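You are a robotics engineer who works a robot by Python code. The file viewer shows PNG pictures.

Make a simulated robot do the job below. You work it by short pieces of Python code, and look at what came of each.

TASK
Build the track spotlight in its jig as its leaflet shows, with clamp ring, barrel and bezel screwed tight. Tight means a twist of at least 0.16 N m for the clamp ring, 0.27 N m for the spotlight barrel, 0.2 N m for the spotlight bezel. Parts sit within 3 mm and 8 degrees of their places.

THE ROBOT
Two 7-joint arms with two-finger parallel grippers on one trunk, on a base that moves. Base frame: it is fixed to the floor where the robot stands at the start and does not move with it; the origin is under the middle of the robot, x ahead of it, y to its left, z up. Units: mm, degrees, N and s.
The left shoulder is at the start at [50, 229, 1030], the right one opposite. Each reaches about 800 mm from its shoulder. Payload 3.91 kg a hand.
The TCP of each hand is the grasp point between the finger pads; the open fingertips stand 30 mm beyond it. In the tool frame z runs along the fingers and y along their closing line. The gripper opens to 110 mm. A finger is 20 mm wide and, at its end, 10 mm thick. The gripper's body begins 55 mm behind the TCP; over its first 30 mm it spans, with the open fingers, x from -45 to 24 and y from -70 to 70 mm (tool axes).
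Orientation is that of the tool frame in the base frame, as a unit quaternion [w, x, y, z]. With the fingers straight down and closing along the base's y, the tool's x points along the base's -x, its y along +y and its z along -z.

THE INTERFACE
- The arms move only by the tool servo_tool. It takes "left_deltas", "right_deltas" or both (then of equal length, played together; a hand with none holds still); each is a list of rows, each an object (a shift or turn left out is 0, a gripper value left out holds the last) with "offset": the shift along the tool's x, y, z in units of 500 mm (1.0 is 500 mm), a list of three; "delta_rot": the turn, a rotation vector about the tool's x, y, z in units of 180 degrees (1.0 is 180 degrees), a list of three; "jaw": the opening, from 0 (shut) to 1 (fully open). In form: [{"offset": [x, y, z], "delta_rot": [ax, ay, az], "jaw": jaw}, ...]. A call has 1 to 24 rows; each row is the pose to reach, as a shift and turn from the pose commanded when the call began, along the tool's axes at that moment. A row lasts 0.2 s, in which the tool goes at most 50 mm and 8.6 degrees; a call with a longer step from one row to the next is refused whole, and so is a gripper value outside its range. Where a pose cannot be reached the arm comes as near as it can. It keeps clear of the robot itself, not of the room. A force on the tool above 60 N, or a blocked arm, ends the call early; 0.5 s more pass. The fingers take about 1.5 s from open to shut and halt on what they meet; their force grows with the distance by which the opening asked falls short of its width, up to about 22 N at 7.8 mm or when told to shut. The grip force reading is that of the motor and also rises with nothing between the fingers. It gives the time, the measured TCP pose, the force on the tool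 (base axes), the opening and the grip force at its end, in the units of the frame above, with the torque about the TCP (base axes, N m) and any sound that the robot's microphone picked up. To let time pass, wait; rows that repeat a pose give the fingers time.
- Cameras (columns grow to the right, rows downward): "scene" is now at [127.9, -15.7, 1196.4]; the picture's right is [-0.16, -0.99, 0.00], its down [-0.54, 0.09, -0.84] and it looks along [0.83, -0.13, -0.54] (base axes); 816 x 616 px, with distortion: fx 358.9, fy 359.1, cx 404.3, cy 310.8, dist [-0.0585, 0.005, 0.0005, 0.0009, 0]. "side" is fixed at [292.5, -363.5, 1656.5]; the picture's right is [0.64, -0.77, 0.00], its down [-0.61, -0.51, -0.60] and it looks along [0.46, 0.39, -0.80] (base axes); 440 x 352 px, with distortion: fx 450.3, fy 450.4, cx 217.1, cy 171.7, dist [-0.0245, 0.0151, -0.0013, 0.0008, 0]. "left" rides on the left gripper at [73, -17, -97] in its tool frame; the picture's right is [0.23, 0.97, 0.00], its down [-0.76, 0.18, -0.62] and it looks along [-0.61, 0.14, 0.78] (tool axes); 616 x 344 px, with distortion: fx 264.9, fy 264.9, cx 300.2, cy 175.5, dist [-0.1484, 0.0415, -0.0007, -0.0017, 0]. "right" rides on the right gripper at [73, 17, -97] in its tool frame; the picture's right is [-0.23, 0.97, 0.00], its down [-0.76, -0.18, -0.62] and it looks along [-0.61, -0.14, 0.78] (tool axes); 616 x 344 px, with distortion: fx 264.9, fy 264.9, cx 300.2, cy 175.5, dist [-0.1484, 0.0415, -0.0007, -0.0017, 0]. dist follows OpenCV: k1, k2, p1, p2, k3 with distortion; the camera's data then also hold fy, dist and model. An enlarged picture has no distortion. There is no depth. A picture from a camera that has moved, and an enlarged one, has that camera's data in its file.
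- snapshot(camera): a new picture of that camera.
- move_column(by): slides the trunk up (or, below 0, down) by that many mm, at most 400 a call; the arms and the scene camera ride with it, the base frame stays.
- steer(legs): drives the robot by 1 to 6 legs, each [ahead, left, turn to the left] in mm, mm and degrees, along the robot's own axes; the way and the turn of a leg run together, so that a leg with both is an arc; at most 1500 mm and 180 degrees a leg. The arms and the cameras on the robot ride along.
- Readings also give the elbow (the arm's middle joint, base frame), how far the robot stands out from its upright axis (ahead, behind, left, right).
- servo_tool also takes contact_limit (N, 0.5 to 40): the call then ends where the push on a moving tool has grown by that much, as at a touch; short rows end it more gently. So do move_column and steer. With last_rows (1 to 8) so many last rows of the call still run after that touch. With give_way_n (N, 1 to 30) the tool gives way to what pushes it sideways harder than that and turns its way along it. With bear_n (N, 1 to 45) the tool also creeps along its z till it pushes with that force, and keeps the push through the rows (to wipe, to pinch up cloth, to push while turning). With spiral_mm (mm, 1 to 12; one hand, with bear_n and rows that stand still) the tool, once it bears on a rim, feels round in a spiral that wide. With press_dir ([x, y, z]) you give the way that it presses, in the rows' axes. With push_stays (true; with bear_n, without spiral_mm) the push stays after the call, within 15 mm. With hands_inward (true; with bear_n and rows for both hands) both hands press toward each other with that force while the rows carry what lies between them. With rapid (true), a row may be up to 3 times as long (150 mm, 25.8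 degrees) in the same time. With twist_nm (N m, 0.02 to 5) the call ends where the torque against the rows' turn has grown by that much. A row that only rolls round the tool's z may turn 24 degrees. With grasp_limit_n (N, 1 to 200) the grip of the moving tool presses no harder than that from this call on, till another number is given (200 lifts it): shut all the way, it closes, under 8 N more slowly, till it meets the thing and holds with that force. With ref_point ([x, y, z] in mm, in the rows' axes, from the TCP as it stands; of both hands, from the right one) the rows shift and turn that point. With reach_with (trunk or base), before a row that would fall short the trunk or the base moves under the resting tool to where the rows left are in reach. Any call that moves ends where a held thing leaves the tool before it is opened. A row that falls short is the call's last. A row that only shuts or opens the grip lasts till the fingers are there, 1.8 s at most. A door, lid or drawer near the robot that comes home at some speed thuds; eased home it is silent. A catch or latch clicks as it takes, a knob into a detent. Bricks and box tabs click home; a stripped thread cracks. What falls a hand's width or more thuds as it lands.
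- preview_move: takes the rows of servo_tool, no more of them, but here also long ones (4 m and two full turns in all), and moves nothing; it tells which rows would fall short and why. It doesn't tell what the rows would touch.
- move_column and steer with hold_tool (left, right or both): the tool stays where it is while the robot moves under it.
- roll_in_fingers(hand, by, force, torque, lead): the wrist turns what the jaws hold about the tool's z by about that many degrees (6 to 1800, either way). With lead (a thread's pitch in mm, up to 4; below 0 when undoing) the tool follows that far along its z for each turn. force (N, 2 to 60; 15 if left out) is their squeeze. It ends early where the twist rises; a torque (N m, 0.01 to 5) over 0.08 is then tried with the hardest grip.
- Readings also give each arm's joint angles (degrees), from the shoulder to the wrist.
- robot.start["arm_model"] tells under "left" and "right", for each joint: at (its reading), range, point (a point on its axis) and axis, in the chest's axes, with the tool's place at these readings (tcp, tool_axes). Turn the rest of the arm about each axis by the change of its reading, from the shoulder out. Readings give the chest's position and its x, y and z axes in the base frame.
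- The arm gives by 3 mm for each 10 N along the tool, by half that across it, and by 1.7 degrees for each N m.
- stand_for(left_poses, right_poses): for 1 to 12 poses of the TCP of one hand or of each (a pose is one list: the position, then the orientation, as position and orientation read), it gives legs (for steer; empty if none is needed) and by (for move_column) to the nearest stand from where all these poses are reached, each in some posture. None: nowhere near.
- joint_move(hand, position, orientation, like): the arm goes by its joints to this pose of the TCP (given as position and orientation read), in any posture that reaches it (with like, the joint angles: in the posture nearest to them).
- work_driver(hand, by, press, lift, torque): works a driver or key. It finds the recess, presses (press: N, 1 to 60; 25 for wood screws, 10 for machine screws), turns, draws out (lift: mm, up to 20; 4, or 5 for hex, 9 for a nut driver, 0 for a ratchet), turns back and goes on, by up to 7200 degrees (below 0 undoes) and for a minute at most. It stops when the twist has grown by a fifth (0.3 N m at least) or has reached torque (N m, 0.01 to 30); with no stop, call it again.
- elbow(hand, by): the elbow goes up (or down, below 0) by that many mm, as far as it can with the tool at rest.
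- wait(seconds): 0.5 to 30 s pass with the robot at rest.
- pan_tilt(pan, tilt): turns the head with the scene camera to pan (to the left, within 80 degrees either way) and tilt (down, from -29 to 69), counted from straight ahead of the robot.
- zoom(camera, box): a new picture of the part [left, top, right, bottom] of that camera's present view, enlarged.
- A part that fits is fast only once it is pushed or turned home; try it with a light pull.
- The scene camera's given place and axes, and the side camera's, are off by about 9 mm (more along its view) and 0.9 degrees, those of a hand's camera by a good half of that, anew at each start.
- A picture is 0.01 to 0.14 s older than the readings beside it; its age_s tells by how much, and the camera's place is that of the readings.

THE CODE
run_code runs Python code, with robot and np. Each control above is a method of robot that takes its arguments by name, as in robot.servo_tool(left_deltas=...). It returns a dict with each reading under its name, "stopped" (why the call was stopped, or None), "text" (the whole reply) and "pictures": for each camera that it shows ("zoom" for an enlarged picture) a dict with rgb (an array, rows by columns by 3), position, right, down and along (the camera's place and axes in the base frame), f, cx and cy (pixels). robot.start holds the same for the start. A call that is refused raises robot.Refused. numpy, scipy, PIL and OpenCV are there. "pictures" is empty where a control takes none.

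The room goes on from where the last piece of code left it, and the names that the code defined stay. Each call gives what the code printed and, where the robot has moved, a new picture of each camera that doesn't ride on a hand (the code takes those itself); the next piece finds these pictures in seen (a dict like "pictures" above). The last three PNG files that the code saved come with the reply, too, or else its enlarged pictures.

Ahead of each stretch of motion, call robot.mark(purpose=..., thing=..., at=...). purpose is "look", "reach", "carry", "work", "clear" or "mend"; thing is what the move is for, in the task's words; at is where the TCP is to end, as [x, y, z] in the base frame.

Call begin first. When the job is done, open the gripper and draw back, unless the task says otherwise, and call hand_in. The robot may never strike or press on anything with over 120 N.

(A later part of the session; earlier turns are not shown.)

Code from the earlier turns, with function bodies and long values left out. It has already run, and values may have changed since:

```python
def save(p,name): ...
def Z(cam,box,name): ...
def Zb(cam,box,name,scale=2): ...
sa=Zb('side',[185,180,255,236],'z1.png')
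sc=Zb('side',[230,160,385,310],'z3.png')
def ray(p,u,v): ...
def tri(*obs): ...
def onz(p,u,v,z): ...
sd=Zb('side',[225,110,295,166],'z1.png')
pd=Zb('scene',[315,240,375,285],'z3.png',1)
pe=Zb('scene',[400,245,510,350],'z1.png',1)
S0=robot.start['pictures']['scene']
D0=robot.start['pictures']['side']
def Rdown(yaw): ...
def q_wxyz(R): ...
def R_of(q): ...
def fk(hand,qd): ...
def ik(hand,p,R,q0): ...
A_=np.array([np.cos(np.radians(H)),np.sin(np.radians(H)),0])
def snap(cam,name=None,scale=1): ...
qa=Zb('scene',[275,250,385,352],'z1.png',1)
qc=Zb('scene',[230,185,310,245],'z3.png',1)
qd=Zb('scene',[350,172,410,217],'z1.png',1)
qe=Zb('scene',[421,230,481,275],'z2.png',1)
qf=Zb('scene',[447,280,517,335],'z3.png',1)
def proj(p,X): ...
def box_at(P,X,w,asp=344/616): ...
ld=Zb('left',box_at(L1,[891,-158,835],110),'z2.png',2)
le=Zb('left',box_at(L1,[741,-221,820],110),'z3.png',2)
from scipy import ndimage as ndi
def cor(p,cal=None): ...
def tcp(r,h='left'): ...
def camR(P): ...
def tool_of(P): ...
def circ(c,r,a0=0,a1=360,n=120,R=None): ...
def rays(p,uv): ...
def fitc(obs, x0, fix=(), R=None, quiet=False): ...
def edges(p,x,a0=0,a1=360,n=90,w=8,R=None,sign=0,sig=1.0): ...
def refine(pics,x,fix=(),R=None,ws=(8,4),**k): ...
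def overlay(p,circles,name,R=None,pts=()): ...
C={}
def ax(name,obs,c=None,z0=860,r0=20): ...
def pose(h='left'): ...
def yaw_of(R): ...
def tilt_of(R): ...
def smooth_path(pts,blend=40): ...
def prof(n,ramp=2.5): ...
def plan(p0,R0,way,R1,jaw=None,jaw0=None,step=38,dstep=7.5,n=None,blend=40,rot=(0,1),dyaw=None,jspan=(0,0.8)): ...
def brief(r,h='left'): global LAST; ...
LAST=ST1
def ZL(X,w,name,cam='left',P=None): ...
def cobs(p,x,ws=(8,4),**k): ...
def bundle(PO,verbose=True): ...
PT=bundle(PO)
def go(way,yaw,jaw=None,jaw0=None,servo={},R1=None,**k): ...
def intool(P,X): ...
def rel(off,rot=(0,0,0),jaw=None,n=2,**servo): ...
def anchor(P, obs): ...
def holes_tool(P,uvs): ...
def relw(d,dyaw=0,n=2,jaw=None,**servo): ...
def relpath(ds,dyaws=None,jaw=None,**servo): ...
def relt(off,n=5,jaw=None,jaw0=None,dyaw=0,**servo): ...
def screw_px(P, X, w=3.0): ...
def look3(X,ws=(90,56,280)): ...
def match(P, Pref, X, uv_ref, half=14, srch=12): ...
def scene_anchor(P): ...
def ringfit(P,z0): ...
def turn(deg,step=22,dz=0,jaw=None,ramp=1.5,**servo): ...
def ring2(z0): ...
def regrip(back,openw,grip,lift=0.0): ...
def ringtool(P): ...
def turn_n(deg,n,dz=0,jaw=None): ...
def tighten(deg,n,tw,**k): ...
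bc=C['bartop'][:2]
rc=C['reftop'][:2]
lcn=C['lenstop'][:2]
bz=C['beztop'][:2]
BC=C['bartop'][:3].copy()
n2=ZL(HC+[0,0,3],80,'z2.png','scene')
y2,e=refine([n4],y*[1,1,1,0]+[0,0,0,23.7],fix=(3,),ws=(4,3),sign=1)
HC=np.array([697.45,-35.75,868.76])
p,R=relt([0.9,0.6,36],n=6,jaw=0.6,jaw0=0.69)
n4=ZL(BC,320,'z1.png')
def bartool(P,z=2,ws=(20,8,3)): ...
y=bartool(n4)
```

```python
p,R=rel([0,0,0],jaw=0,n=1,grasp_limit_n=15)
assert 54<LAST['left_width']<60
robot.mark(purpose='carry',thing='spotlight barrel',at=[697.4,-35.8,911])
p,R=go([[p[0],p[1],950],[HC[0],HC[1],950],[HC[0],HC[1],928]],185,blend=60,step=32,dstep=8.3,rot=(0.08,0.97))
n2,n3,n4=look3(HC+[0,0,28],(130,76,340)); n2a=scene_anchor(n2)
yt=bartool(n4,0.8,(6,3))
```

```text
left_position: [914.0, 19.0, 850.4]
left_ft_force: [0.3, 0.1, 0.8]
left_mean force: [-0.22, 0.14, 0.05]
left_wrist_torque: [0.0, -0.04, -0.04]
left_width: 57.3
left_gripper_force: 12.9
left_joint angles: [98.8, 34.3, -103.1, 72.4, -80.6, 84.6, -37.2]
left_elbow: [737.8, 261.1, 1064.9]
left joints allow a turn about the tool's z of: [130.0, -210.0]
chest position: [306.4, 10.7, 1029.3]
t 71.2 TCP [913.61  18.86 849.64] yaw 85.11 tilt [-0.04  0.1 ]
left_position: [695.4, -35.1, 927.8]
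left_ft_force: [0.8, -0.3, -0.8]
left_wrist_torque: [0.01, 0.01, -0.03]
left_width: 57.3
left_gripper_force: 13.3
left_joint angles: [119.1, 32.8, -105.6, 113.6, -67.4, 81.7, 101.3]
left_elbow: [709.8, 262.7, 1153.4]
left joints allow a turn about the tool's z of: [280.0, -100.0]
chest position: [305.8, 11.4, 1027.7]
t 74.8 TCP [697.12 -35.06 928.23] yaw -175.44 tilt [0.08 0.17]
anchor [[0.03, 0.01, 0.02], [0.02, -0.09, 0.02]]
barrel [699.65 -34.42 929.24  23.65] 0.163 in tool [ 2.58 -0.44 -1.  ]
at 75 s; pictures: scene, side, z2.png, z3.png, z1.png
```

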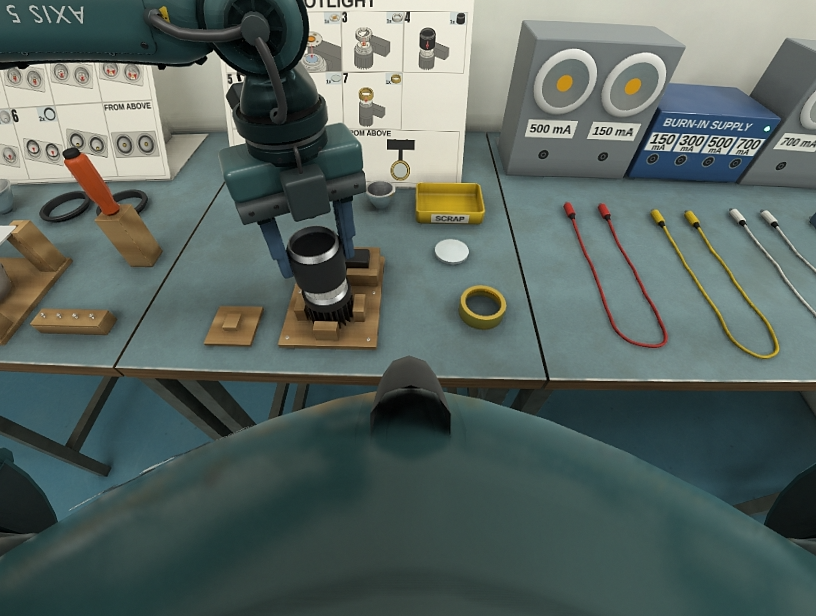

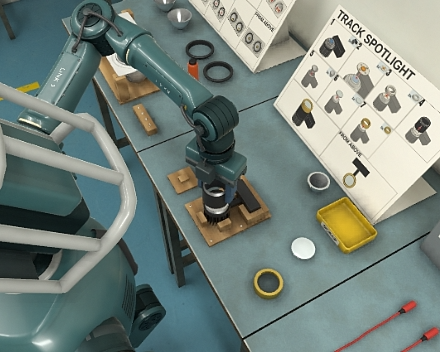

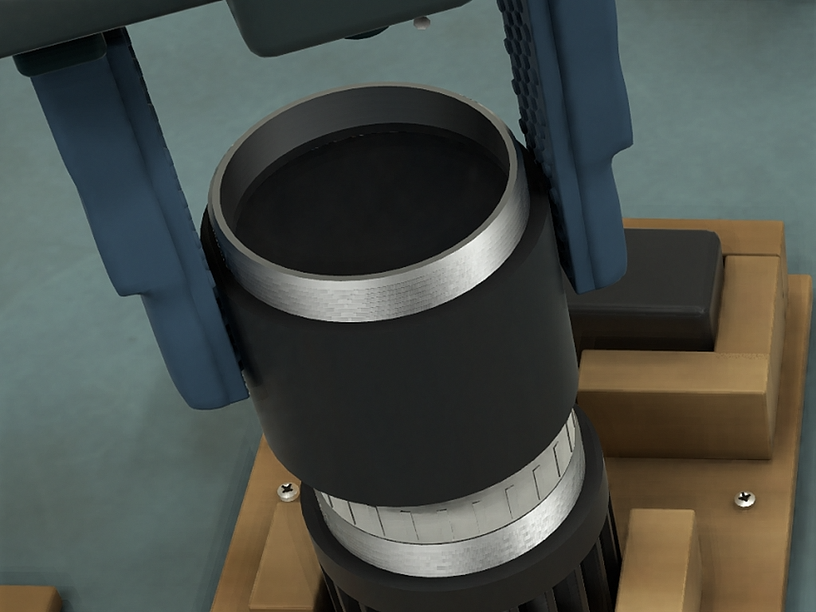

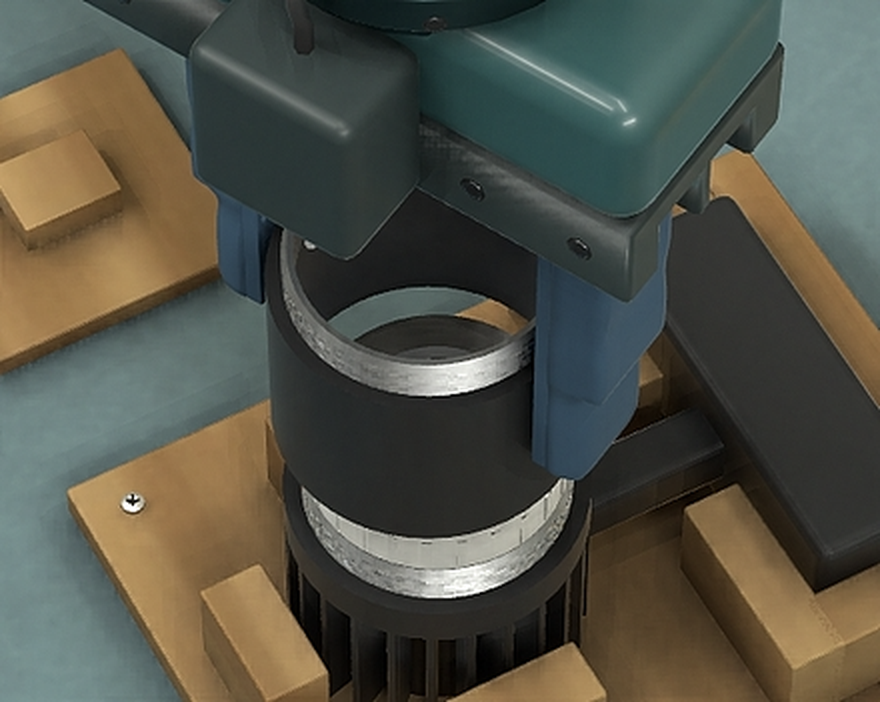

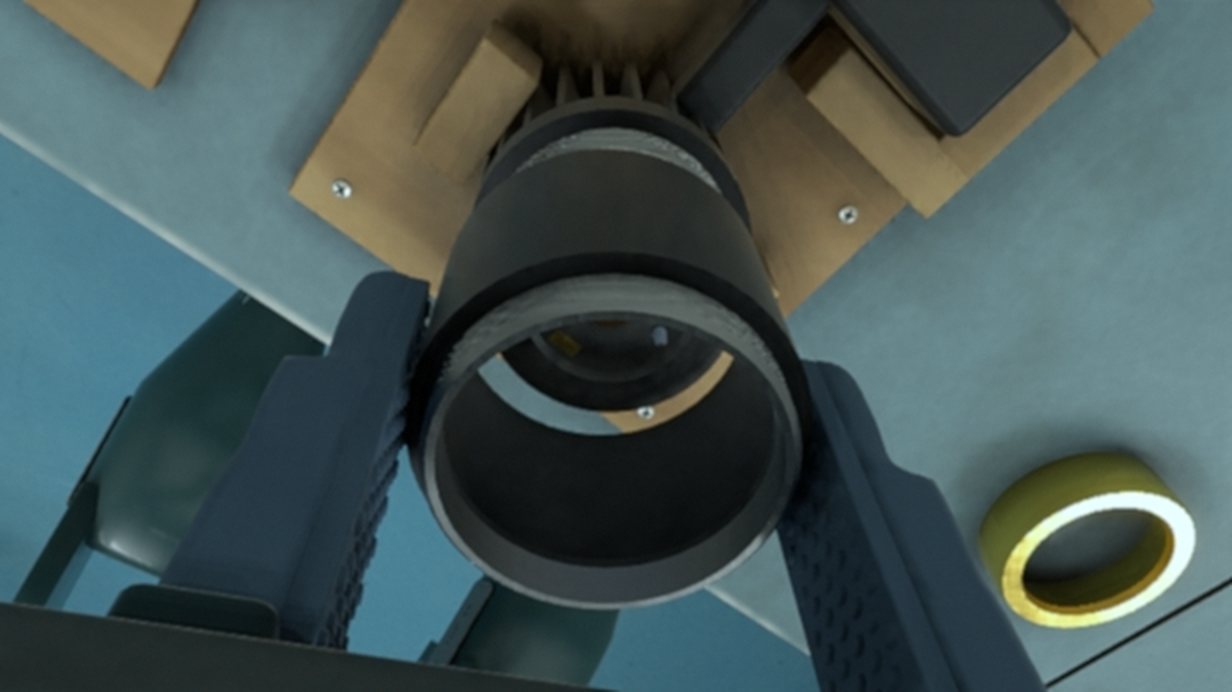

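```python
n4a=anchor(n4,[(PT['s1'],342,188),(PT['s2'],848,214),(PT['s3'],645,412)])
bot,e=refine([(n2a,125,235),(n3,160,280),(n4a,-25,55)],np.r_[697.3,-35.5,877.3,28.9],ws=(8,4,3),sign=1); print('bottom',bot,e)
hb,e=refine([(n2a,125,235),(n3,160,280),(n4a,-25,55)],np.r_[697.4,-35.7,852.5,25.2],ws=(5,3),sign=-1); print('housing thread foot',hb,e)
top,e=refine([n2a,(n3,150,270),(n4a,-60,90)],np.r_[697.3,-35.5,927.3,23.65],ws=(8,4,3),sign=1); print('top',top,e)
th,e=refine([(n2a,115,245),(n3,160,270),(n4a,-45,65)],np.r_[697.3,-35.5,919.3,26],ws=(8,4,3),sign=-1); print('neck foot',th,e)
print(intool(n4a,top),intool(n4a,th),intool(n4a,bot))
overlay(n2a,[bot,hb,top,th],'z2.png'); overlay(n3,[bot,hb,top,th],'z3.png'); overlay(n4a,[bot,hb,top,th],'z1.png')
```

```text
anchor [[-0.3, 0.72, 0.24], [-0.33, 0.35, -0.05], [-0.25, 0.24, 0.08]]
bottom [697.11 -34.09 877.81  29.01] 0.066
housing thread foot [697.63 -35.78 852.89  25.57] 0.066
top [697.56 -34.77 926.89  24.45] 0.165
neck foot [697.05 -34.3  920.05  26.31] 0.093
[0.71 0.21 1.44] [ 0.24 -0.28  8.27] [ 0.24 -0.36 50.51]
at 75 s; pictures: z2.png, z3.png, z1.png
```

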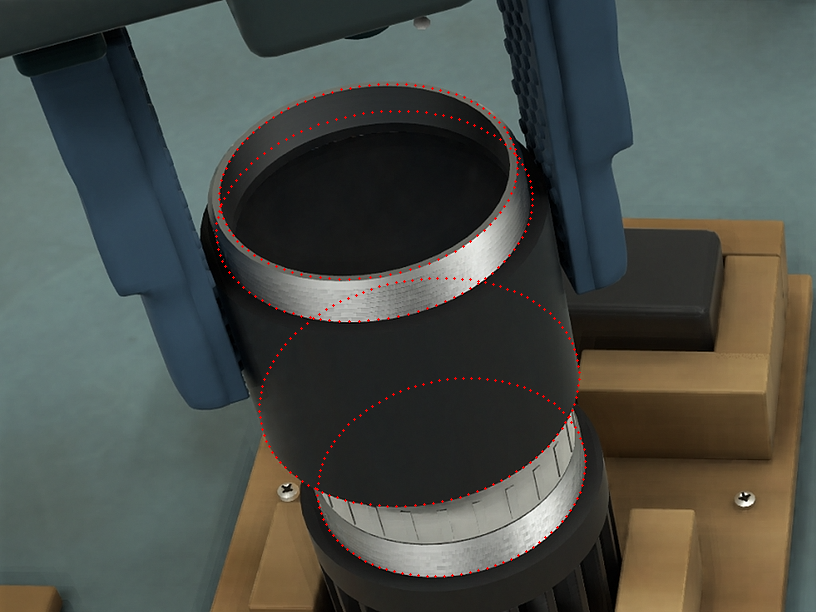

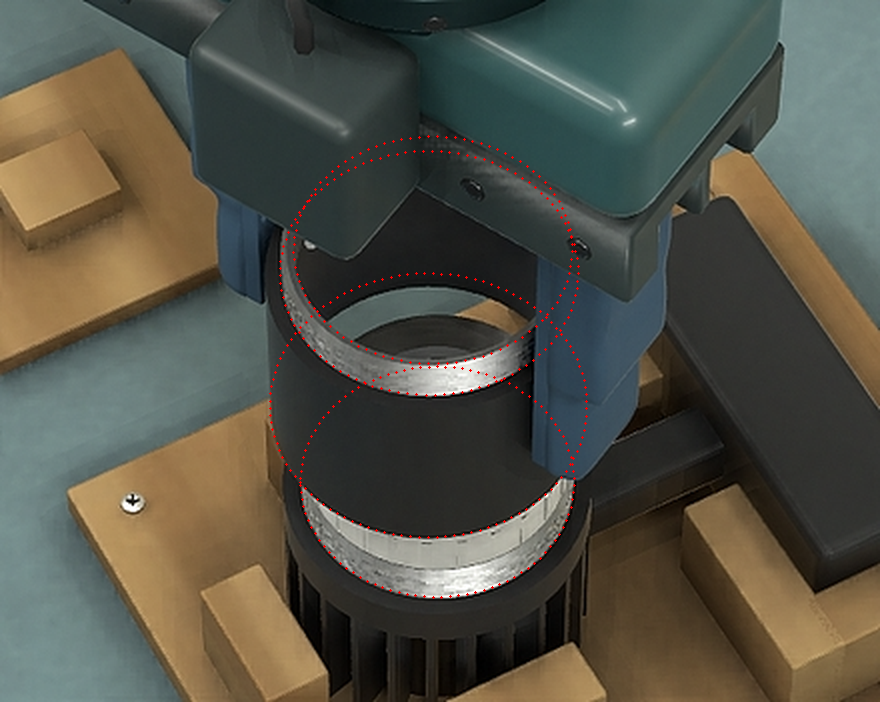

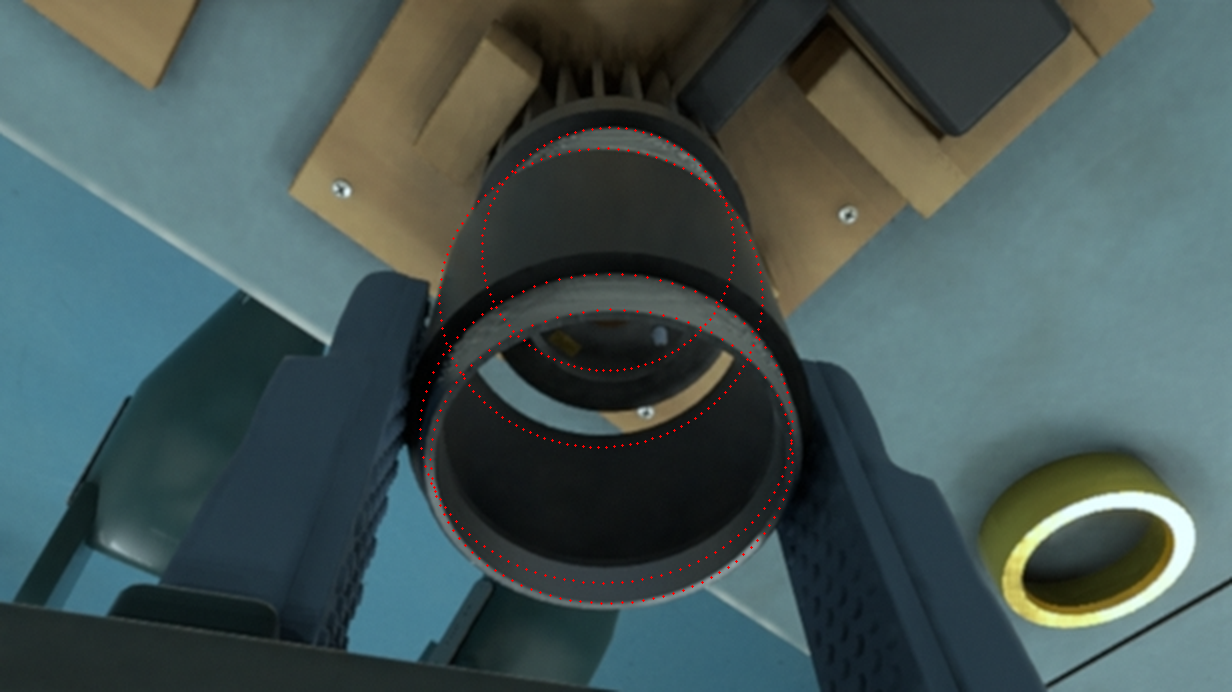

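```python
c=np.array([0.45,-1.65,0])
p,R=relpath([c*.6+[0,0,-0.7],c+[0,0,-2]]+[c+[0,0,-z] for z in (4,6.5,9.5,12.5,15,16.5,18,19,20,21,22)],contact_limit=3)
n2,n3,n4=look3(HC+[0,0,15],(130,76,340)); n2a=scene_anchor(n2)
def barfit(z0):
    th,e=refine([(n2a,115,245),(n3,160,270)],np.r_[HC[0],HC[1],z0,26.3],fix=(3,),ws=(10,4,3),sign=-1); print('neck foot',th,e)
    t1,e=refine([(n2a,115,245)],np.r_[HC[0],HC[1],th[2],26.3],fix=(0,3),ws=(4,3),sign=-1); print('neck foot on axis',t1,e)
    overlay(n2a,[th],'z2.png'); return th
th=barfit(p[2]-8.3)
```

```text
left_position: [696.7, -35.9, 907.3]
left_ft_force: [-1.9, 0.1, -2.0]
left_wrist_torque: [0.02, 0.17, 0.05]
left_width: 57.3
left_gripper_force: 13.3
left_joint angles: [116.9, 32.4, -106.9, 114.0, -69.7, 79.8, 101.9]
left_elbow: [715.4, 259.3, 1143.0]
left joints allow a turn about the tool's z of: [280.0, -90.0]
chest position: [305.7, 11.4, 1027.7]
stopped in row 13 (left hand): the force on the tool changed by as much as was asked; the commanded pose now lies on the row's line, as far along as the tool got
t 78.0 TCP [696.55 -36.23 907.8 ] yaw -175.35 tilt [-0.1   0.32]
anchor [[-0.02, -0.07, 0.0], [0.02, -0.14, 0.01]]
neck foot [698.02 -36.32 899.95  26.3 ] 0.056
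neck foot on axis [697.45 -36.25 900.54  26.3 ] 0.064
at 78 s; pictures: scene, side, z3.png, z1.png, z2.png
```

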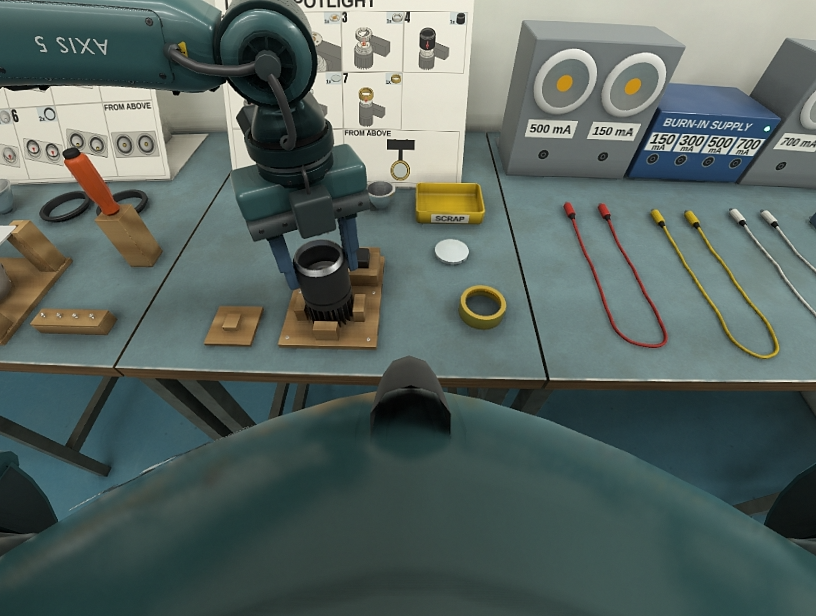

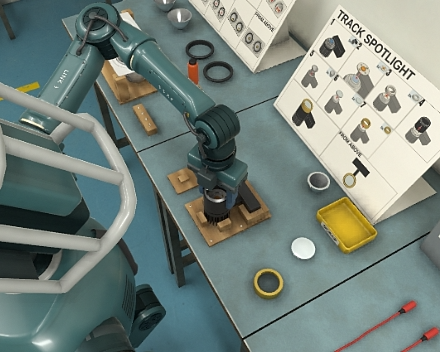

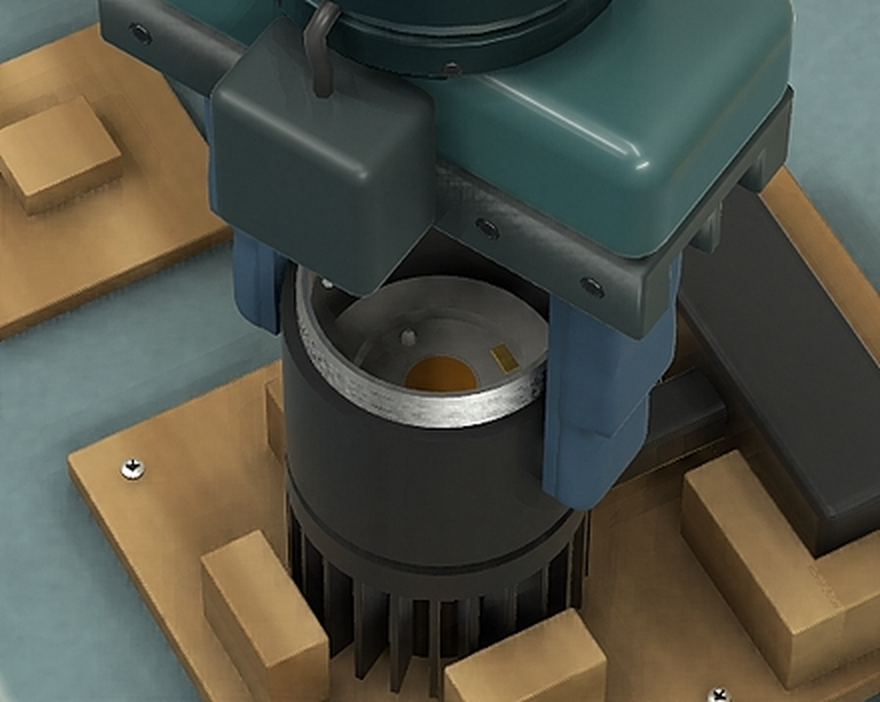

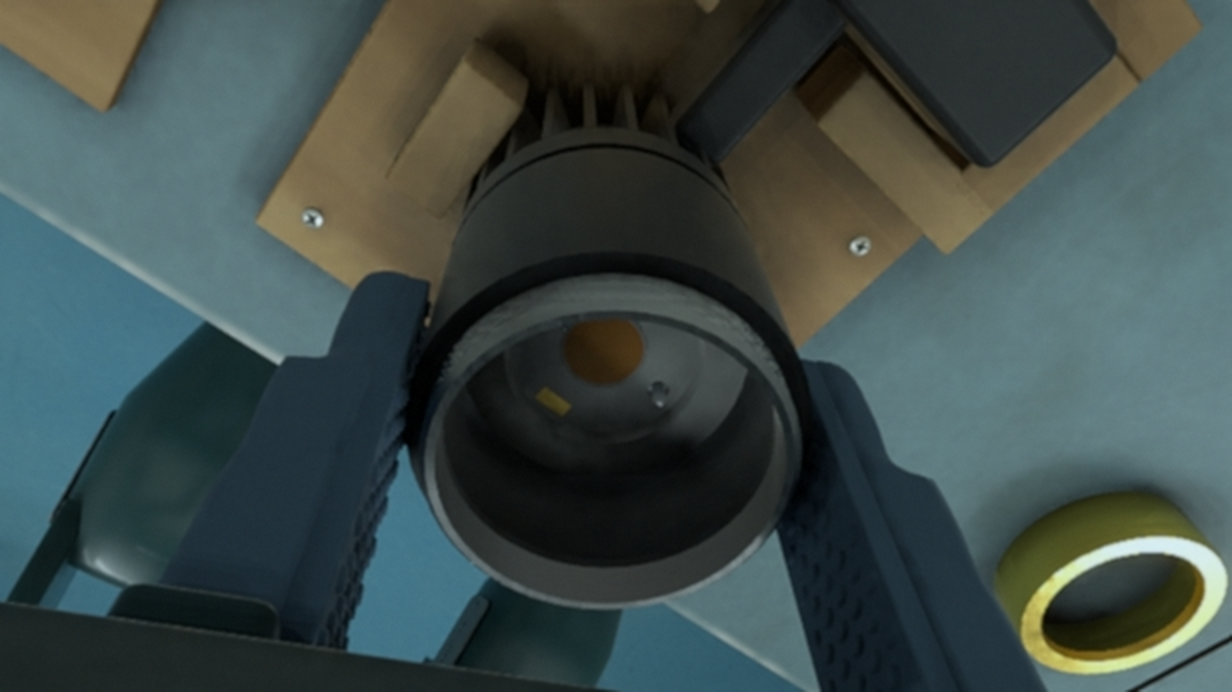

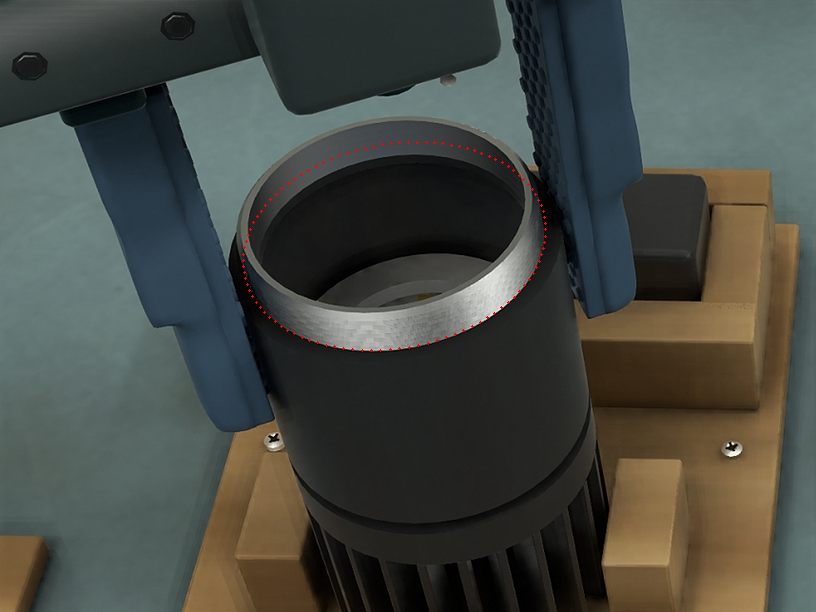

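```python
def gam(P,name,circles=(),g=0.55,pts=()):
    Q=dict(P); Q['rgb']=(255*np.clip(P['rgb']/160.,0,1)**g).astype(np.uint8); overlay(Q,circles,name,pts=pts)
g1=ZL([697,-36,850],90,'z2.png','scene'); g1=scene_anchor(g1); g2=ZL([697,-36,850],52,'z3.png','side')
def zscan(P,az,r,z0,z1,c=None):
    c=HC if c is None else c
    zs=np.arange(z0,z1,0.1); s=P.get('scale',1); g=P['rgb'].astype(float).mean(2); acc=[]
    for a in np.radians(np.linspace(az-14,az+14,15)):
        uv=(proj(cor(P),np.c_[np.full_like(zs,c[0]+r*np.cos(a)),np.full_like(zs,c[1]+r*np.sin(a)),zs])+.5)/s-.5
        acc.append(ndi.map_coordinates(g,[uv[:,1],uv[:,0]],order=1))
    pr=np.mean(acc,0); d=np.gradient(ndi.gaussian_filter1d(pr,1.5))
    from scipy.signal import find_peaks
    pk,_=find_peaks(np.abs(d),height=0.35)
    print([(round(float(zs[i]),1),round(float(d[i]),1)) for i in pk])
zscan(g1,179,29,838,865); zscan(g2,219,29,838,865); zscan(qa,179,29,838,865,PT['pad']); zscan(sa,219,29,838,865,PT['pad'])
gam(g1,'z2.png'); gam(g2,'z3.png')
```

```text
anchor [[0.02, -0.06, 0.02]]
[(846.0, 3.3), (856.0, -1.3), (856.7, -1.3), (857.6, -0.8), (858.2, 5.8)]
[(845.6, 1.6), (854.6, -1.5), (856.7, -0.9), (857.7, 3.2), (858.8, -0.4)]
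[(843.9, 2.7), (852.9, 2.1), (856.4, -1.8), (857.0, 23.0), (857.7, -1.7), (858.1, 0.7), (859.1, 1.2), (861.1, 1.1), (861.7, -0.5), (862.2, 0.5), (863.1, 0.7), (864.1, 1.5)]
[(843.7, 1.8), (852.7, 1.4), (857.2, -2.3), (858.5, 17.0), (859.6, -1.6), (860.6, 1.1), (862.6, -0.7), (864.5, 0.6)]
at 78 s; pictures: z2.png, z3.png
```

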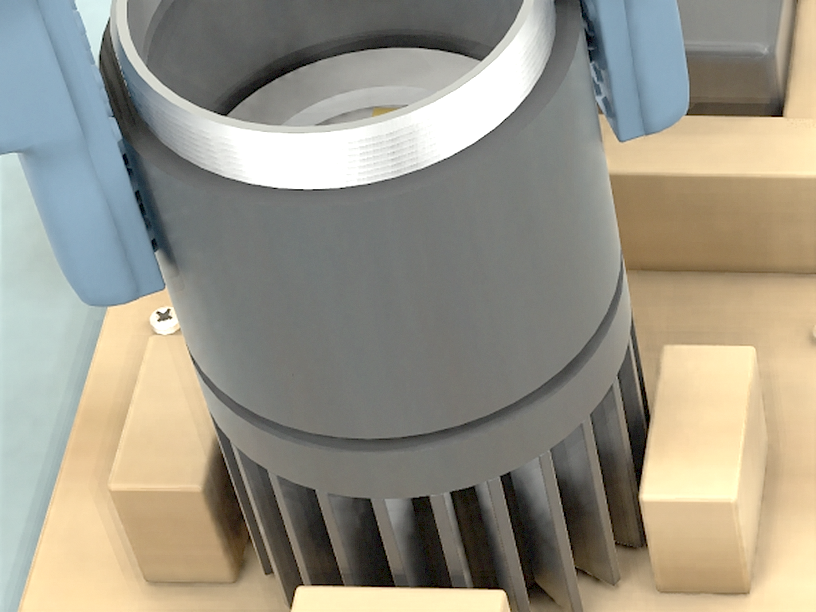

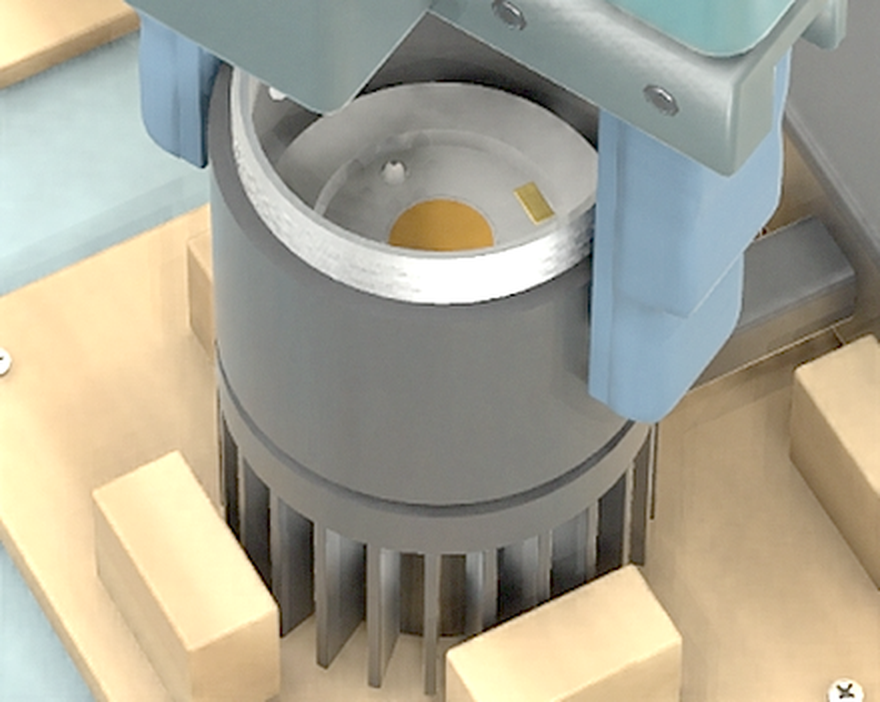

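```python
robot.mark(purpose='work',thing='spotlight barrel',at=[697.4,-35.8,903])
p,R=brief(robot.servo_tool(left_deltas=turn(258,step=18,ramp=2.5),bear_n=3,twist_nm=0.15))
def gapcheck():
    global g1,g2
    g1=scene_anchor(ZL([697,-36,862],110,'z2.png','scene')); g2=ZL([697,-36,862],64,'z3.png','side')
    zscan(g1,179,29,838,865); zscan(g2,219,29,838,865); gam(g1,'z2.png'); gam(g2,'z3.png')
gapcheck(); n4=ZL(p+R.apply([3,0,20]),340,'z1.png')
```

```text
left_position: [696.1, -37.8, 905.1]
left_ft_force: [-0.5, 0.1, 3.0]
left_wrist_torque: [0.0, 0.03, 0.07]
left_width: 57.3
left_gripper_force: 13.1
left_joint angles: [95.9, 34.0, -83.6, 114.1, -81.5, 96.9, -151.5]
left_elbow: [737.8, 257.9, 1058.4]
left joints allow a turn about the tool's z of: [20.0, -350.0]
chest position: [305.6, 11.5, 1027.8]
t 81.8 TCP [697.29 -37.3  905.65] yaw -73.40 tilt [0.03 0.06]
anchor [[-0.02, 0.07, -0.03], [-0.02, -0.02, -0.02]]
[(843.8, 3.5), (852.9, -1.6), (854.0, -0.9), (854.7, -0.8), (855.3, 4.7), (863.5, 0.6)]
[(843.3, 1.6), (852.3, -2.5), (854.8, 2.3), (857.0, 0.4)]
at 82 s; pictures: scene, side, z2.png, z3.png, z1.png
```

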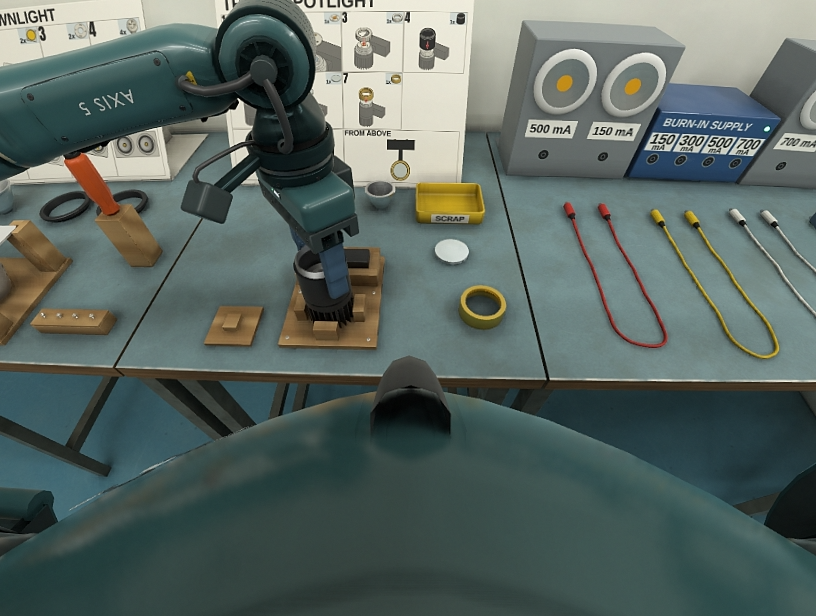

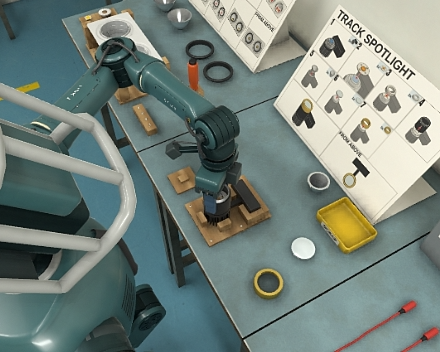

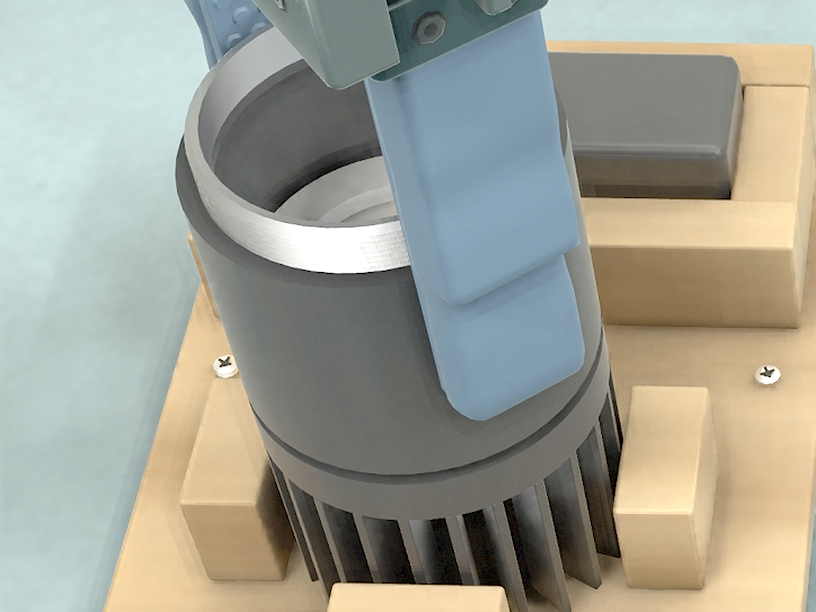

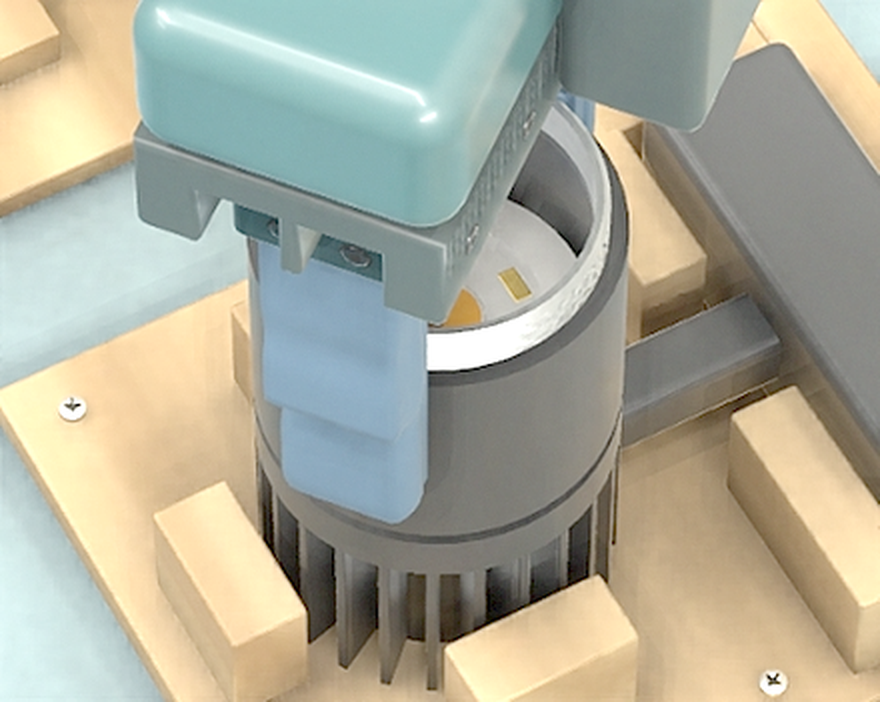

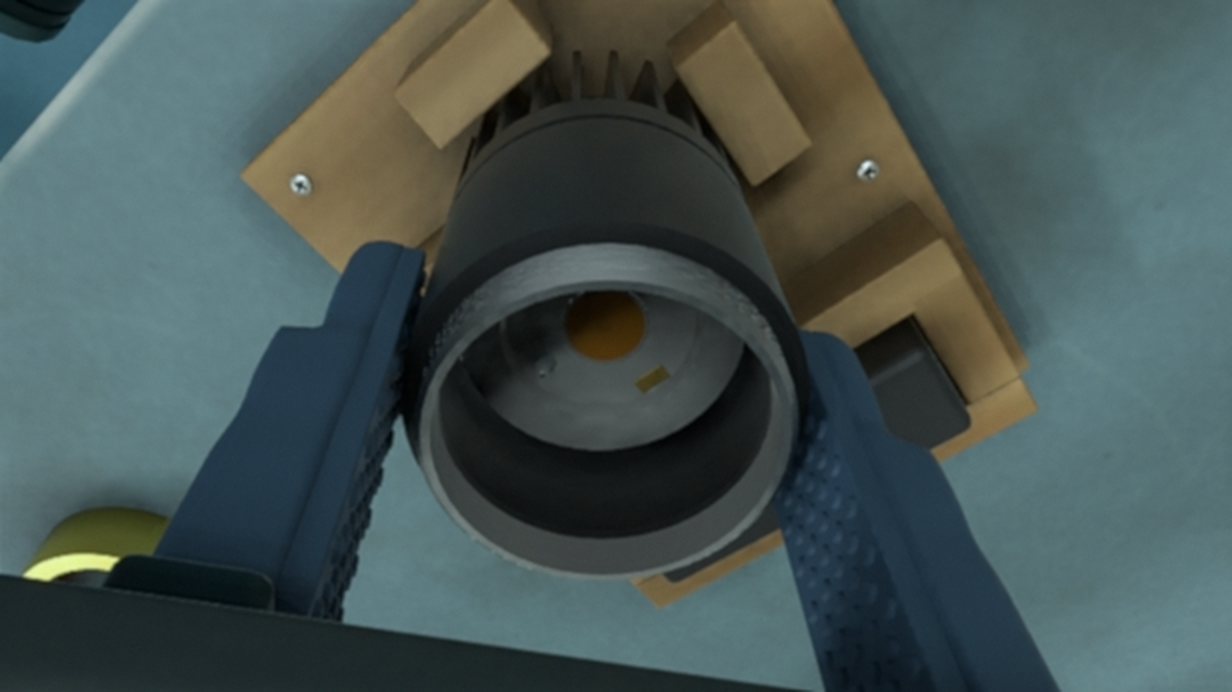

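```python
for k in range(2):
    p,R=brief(regrip(315,66,7,lift=0.6 if k==0 else 0))
    p,R=brief(robot.servo_tool(left_deltas=turn(315,step=20,dz=0.95),twist_nm=0.14))
    gapcheck()
    if LAST['stopped']: break
```

```text
left_position: [695.7, -38.2, 905.1]
left_ft_force: [0.0, -0.4, -0.2]
left_wrist_torque: [0.05, 0.01, 0.0]
left_width: 57.5
left_gripper_force: 6.1
left_joint angles: [113.4, 33.0, -103.2, 114.2, -72.1, 82.3, 160.5]
left_elbow: [723.4, 260.3, 1130.8]
left joints allow a turn about the tool's z of: [330.0, -10.0]
chest position: [304.7, 10.7, 1026.3]
t 86.8 TCP [697.47 -37.24 905.54] yaw -118.14 tilt [0.12 0.09]
left_position: [696.3, -36.5, 904.4]
left_ft_force: [-0.2, -1.0, 0.0]
left_wrist_torque: [0.01, 0.0, 0.07]
left_width: 57.5
left_gripper_force: 6.2
left_joint angles: [95.6, 34.0, -83.6, 114.2, -81.7, 96.8, -151.3]
left_elbow: [737.8, 258.0, 1053.7]
left joints allow a turn about the tool's z of: [20.0, -350.0]
chest position: [304.8, 11.8, 1027.4]
t 90.8 TCP [696.53 -37.44 904.49] yaw -73.16 tilt [-0.11  0.12]
anchor [[-0.01, 0.03, -0.01], [-0.01, -0.08, -0.01]]
[(843.4, 2.8), (852.5, -2.6), (853.4, -1.0), (854.1, 4.3), (862.1, 0.7), (863.5, 0.4)]
[(843.4, 1.5), (852.4, -2.7), (854.0, 2.3), (855.9, 0.4), (859.5, 0.4)]
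left_position: [696.3, -36.1, 904.0]
left_ft_force: [0.9, 0.1, 0.5]
left_wrist_torque: [-0.02, -0.01, 0.02]
left_width: 57.7
left_gripper_force: 6.4
left_joint angles: [112.9, 33.3, -103.0, 114.5, -72.7, 82.4, 160.7]
left_elbow: [722.5, 261.3, 1125.0]
left joints allow a turn about the tool's z of: [330.0, -10.0]
chest position: [304.8, 11.8, 1026.9]
t 95.5 TCP [696.52 -36.63 903.02] yaw -117.96 tilt [0.2  0.01]
left_position: [695.9, -35.8, 902.6]
left_ft_force: [-0.3, 0.6, -0.5]
left_wrist_torque: [0.0, 0.01, 0.08]
left_width: 57.5
left_gripper_force: 6.6
left_joint angles: [94.6, 34.1, -82.9, 114.5, -82.5, 97.1, -151.2]
left_elbow: [741.0, 258.6, 1050.7]
left joints allow a turn about the tool's z of: [20.0, -350.0]
chest position: [306.2, 10.6, 1028.4]
t 99.5 TCP [697.33 -36.61 902.45] yaw -73.21 tilt [ 0.04 -0.02]
anchor [[0.04, 0.06, 0.02], [0.05, -0.02, 0.04]]
[(843.6, 2.6), (852.7, -3.9), (853.4, 4.0), (860.7, 0.7), (862.1, 0.4), (863.5, 0.5)]
[(842.7, 0.8), (851.7, -3.1), (852.7, 3.0), (853.6, -0.4), (854.5, 0.5)]
at 99 s; pictures: scene, side, z2.png, z3.png
```

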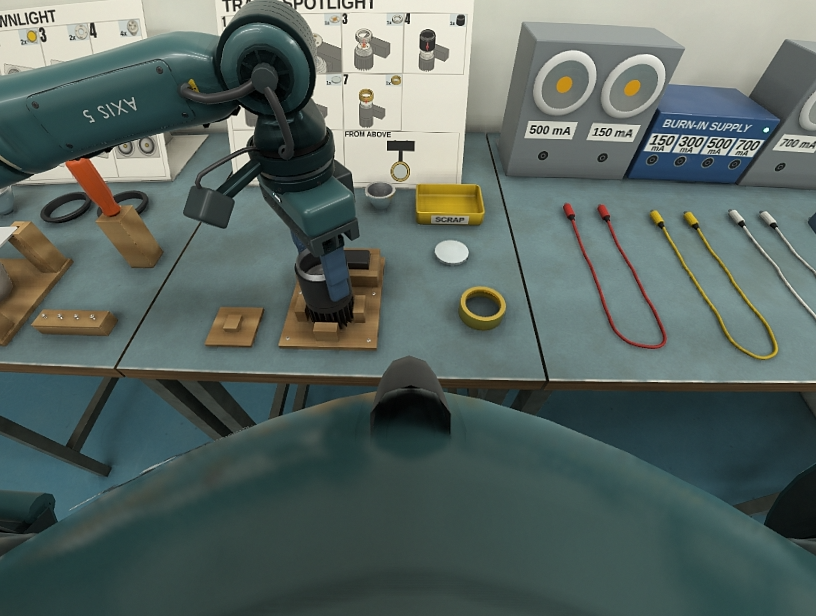

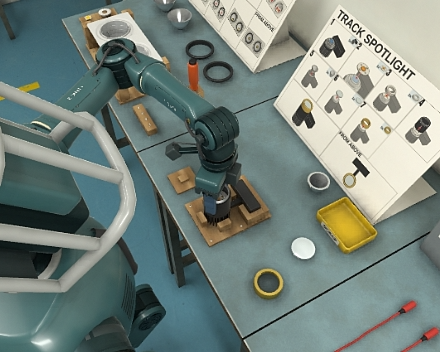

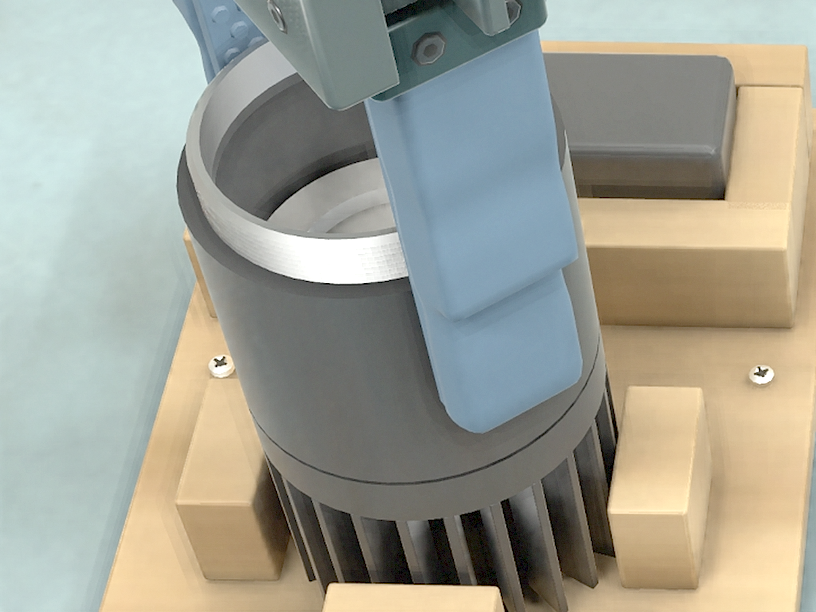

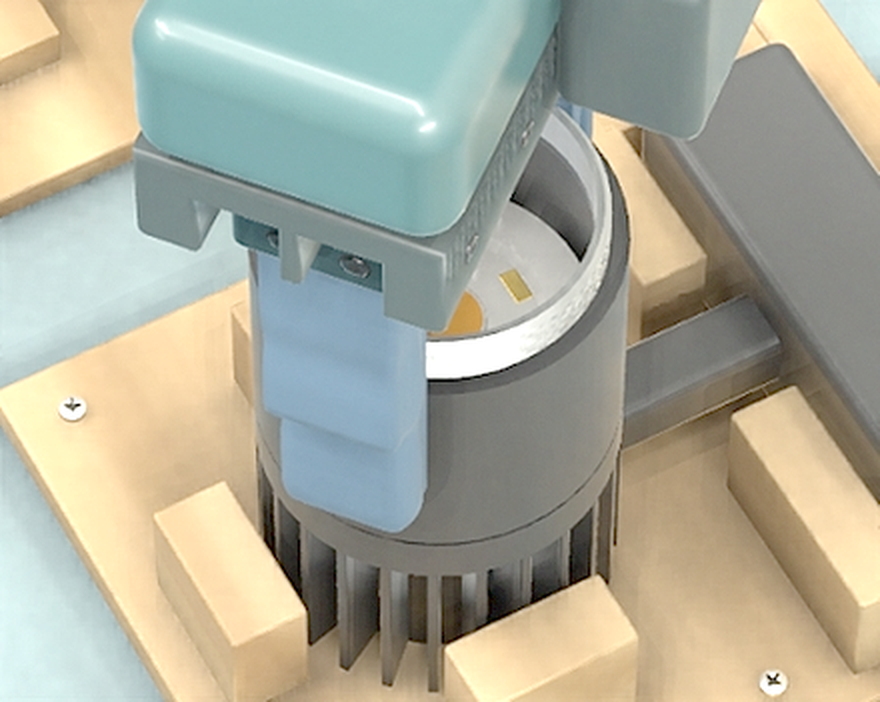

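```python
def turn_list(angs,lead=1.0):
    return [{'offset':[0,0,float(a/360*lead/500)],'delta_rot':[0,0,float(a/180)]} for a in angs]
p,R=brief(regrip(315,66,8,lift=0))
angs=np.cumsum([8,18,20,20,20,18,15,12,10]+[8]*15)
p,R=brief(robot.servo_tool(left_deltas=turn_list(angs,1.1),twist_nm=0.16))
gapcheck()
```

```text
left_position: [696.6, -36.6, 904.0]
left_ft_force: [-0.5, 0.3, 0.8]
left_wrist_torque: [-0.01, -0.03, 0.04]
left_width: 57.5
left_gripper_force: 6.5
left_joint angles: [112.5, 33.3, -102.6, 114.4, -72.9, 82.7, 160.8]
left_elbow: [722.2, 260.4, 1125.9]
left joints allow a turn about the tool's z of: [330.0, -10.0]
chest position: [305.9, 9.6, 1027.5]
t 104.5 TCP [696.74 -36.72 903.38] yaw -118.00 tilt [0.18 0.13]
left_position: [696.8, -36.8, 902.2]
left_ft_force: [-0.2, 0.6, -0.1]
left_wrist_torque: [0.02, -0.01, -0.2]
left_width: 57.9
left_gripper_force: 7.1
left_joint angles: [100.7, 34.4, -89.7, 114.4, -79.3, 92.2, -10.2]
left_elbow: [734.7, 259.0, 1077.5]
left joints allow a turn about the tool's z of: [160.0, -210.0]
chest position: [305.8, 10.6, 1027.4]
stopped in row 15 (left hand): the torque grew by the amount asked; the commanded pose is now the measured one
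t 107.8 TCP [697.2  -36.77 903.68] yaw 68.76 tilt [0.   0.13]
anchor [[0.07, 0.04, 0.05], [0.05, -0.02, 0.05]]
[(843.7, 2.3), (852.6, -1.8), (853.3, 1.8), (861.1, 1.0), (861.7, 0.5), (862.8, 0.6), (864.5, 0.6)]
[(842.4, 1.0), (851.1, -1.1), (852.1, 1.0)]
at 108 s; pictures: scene, side, z2.png, z3.png
```

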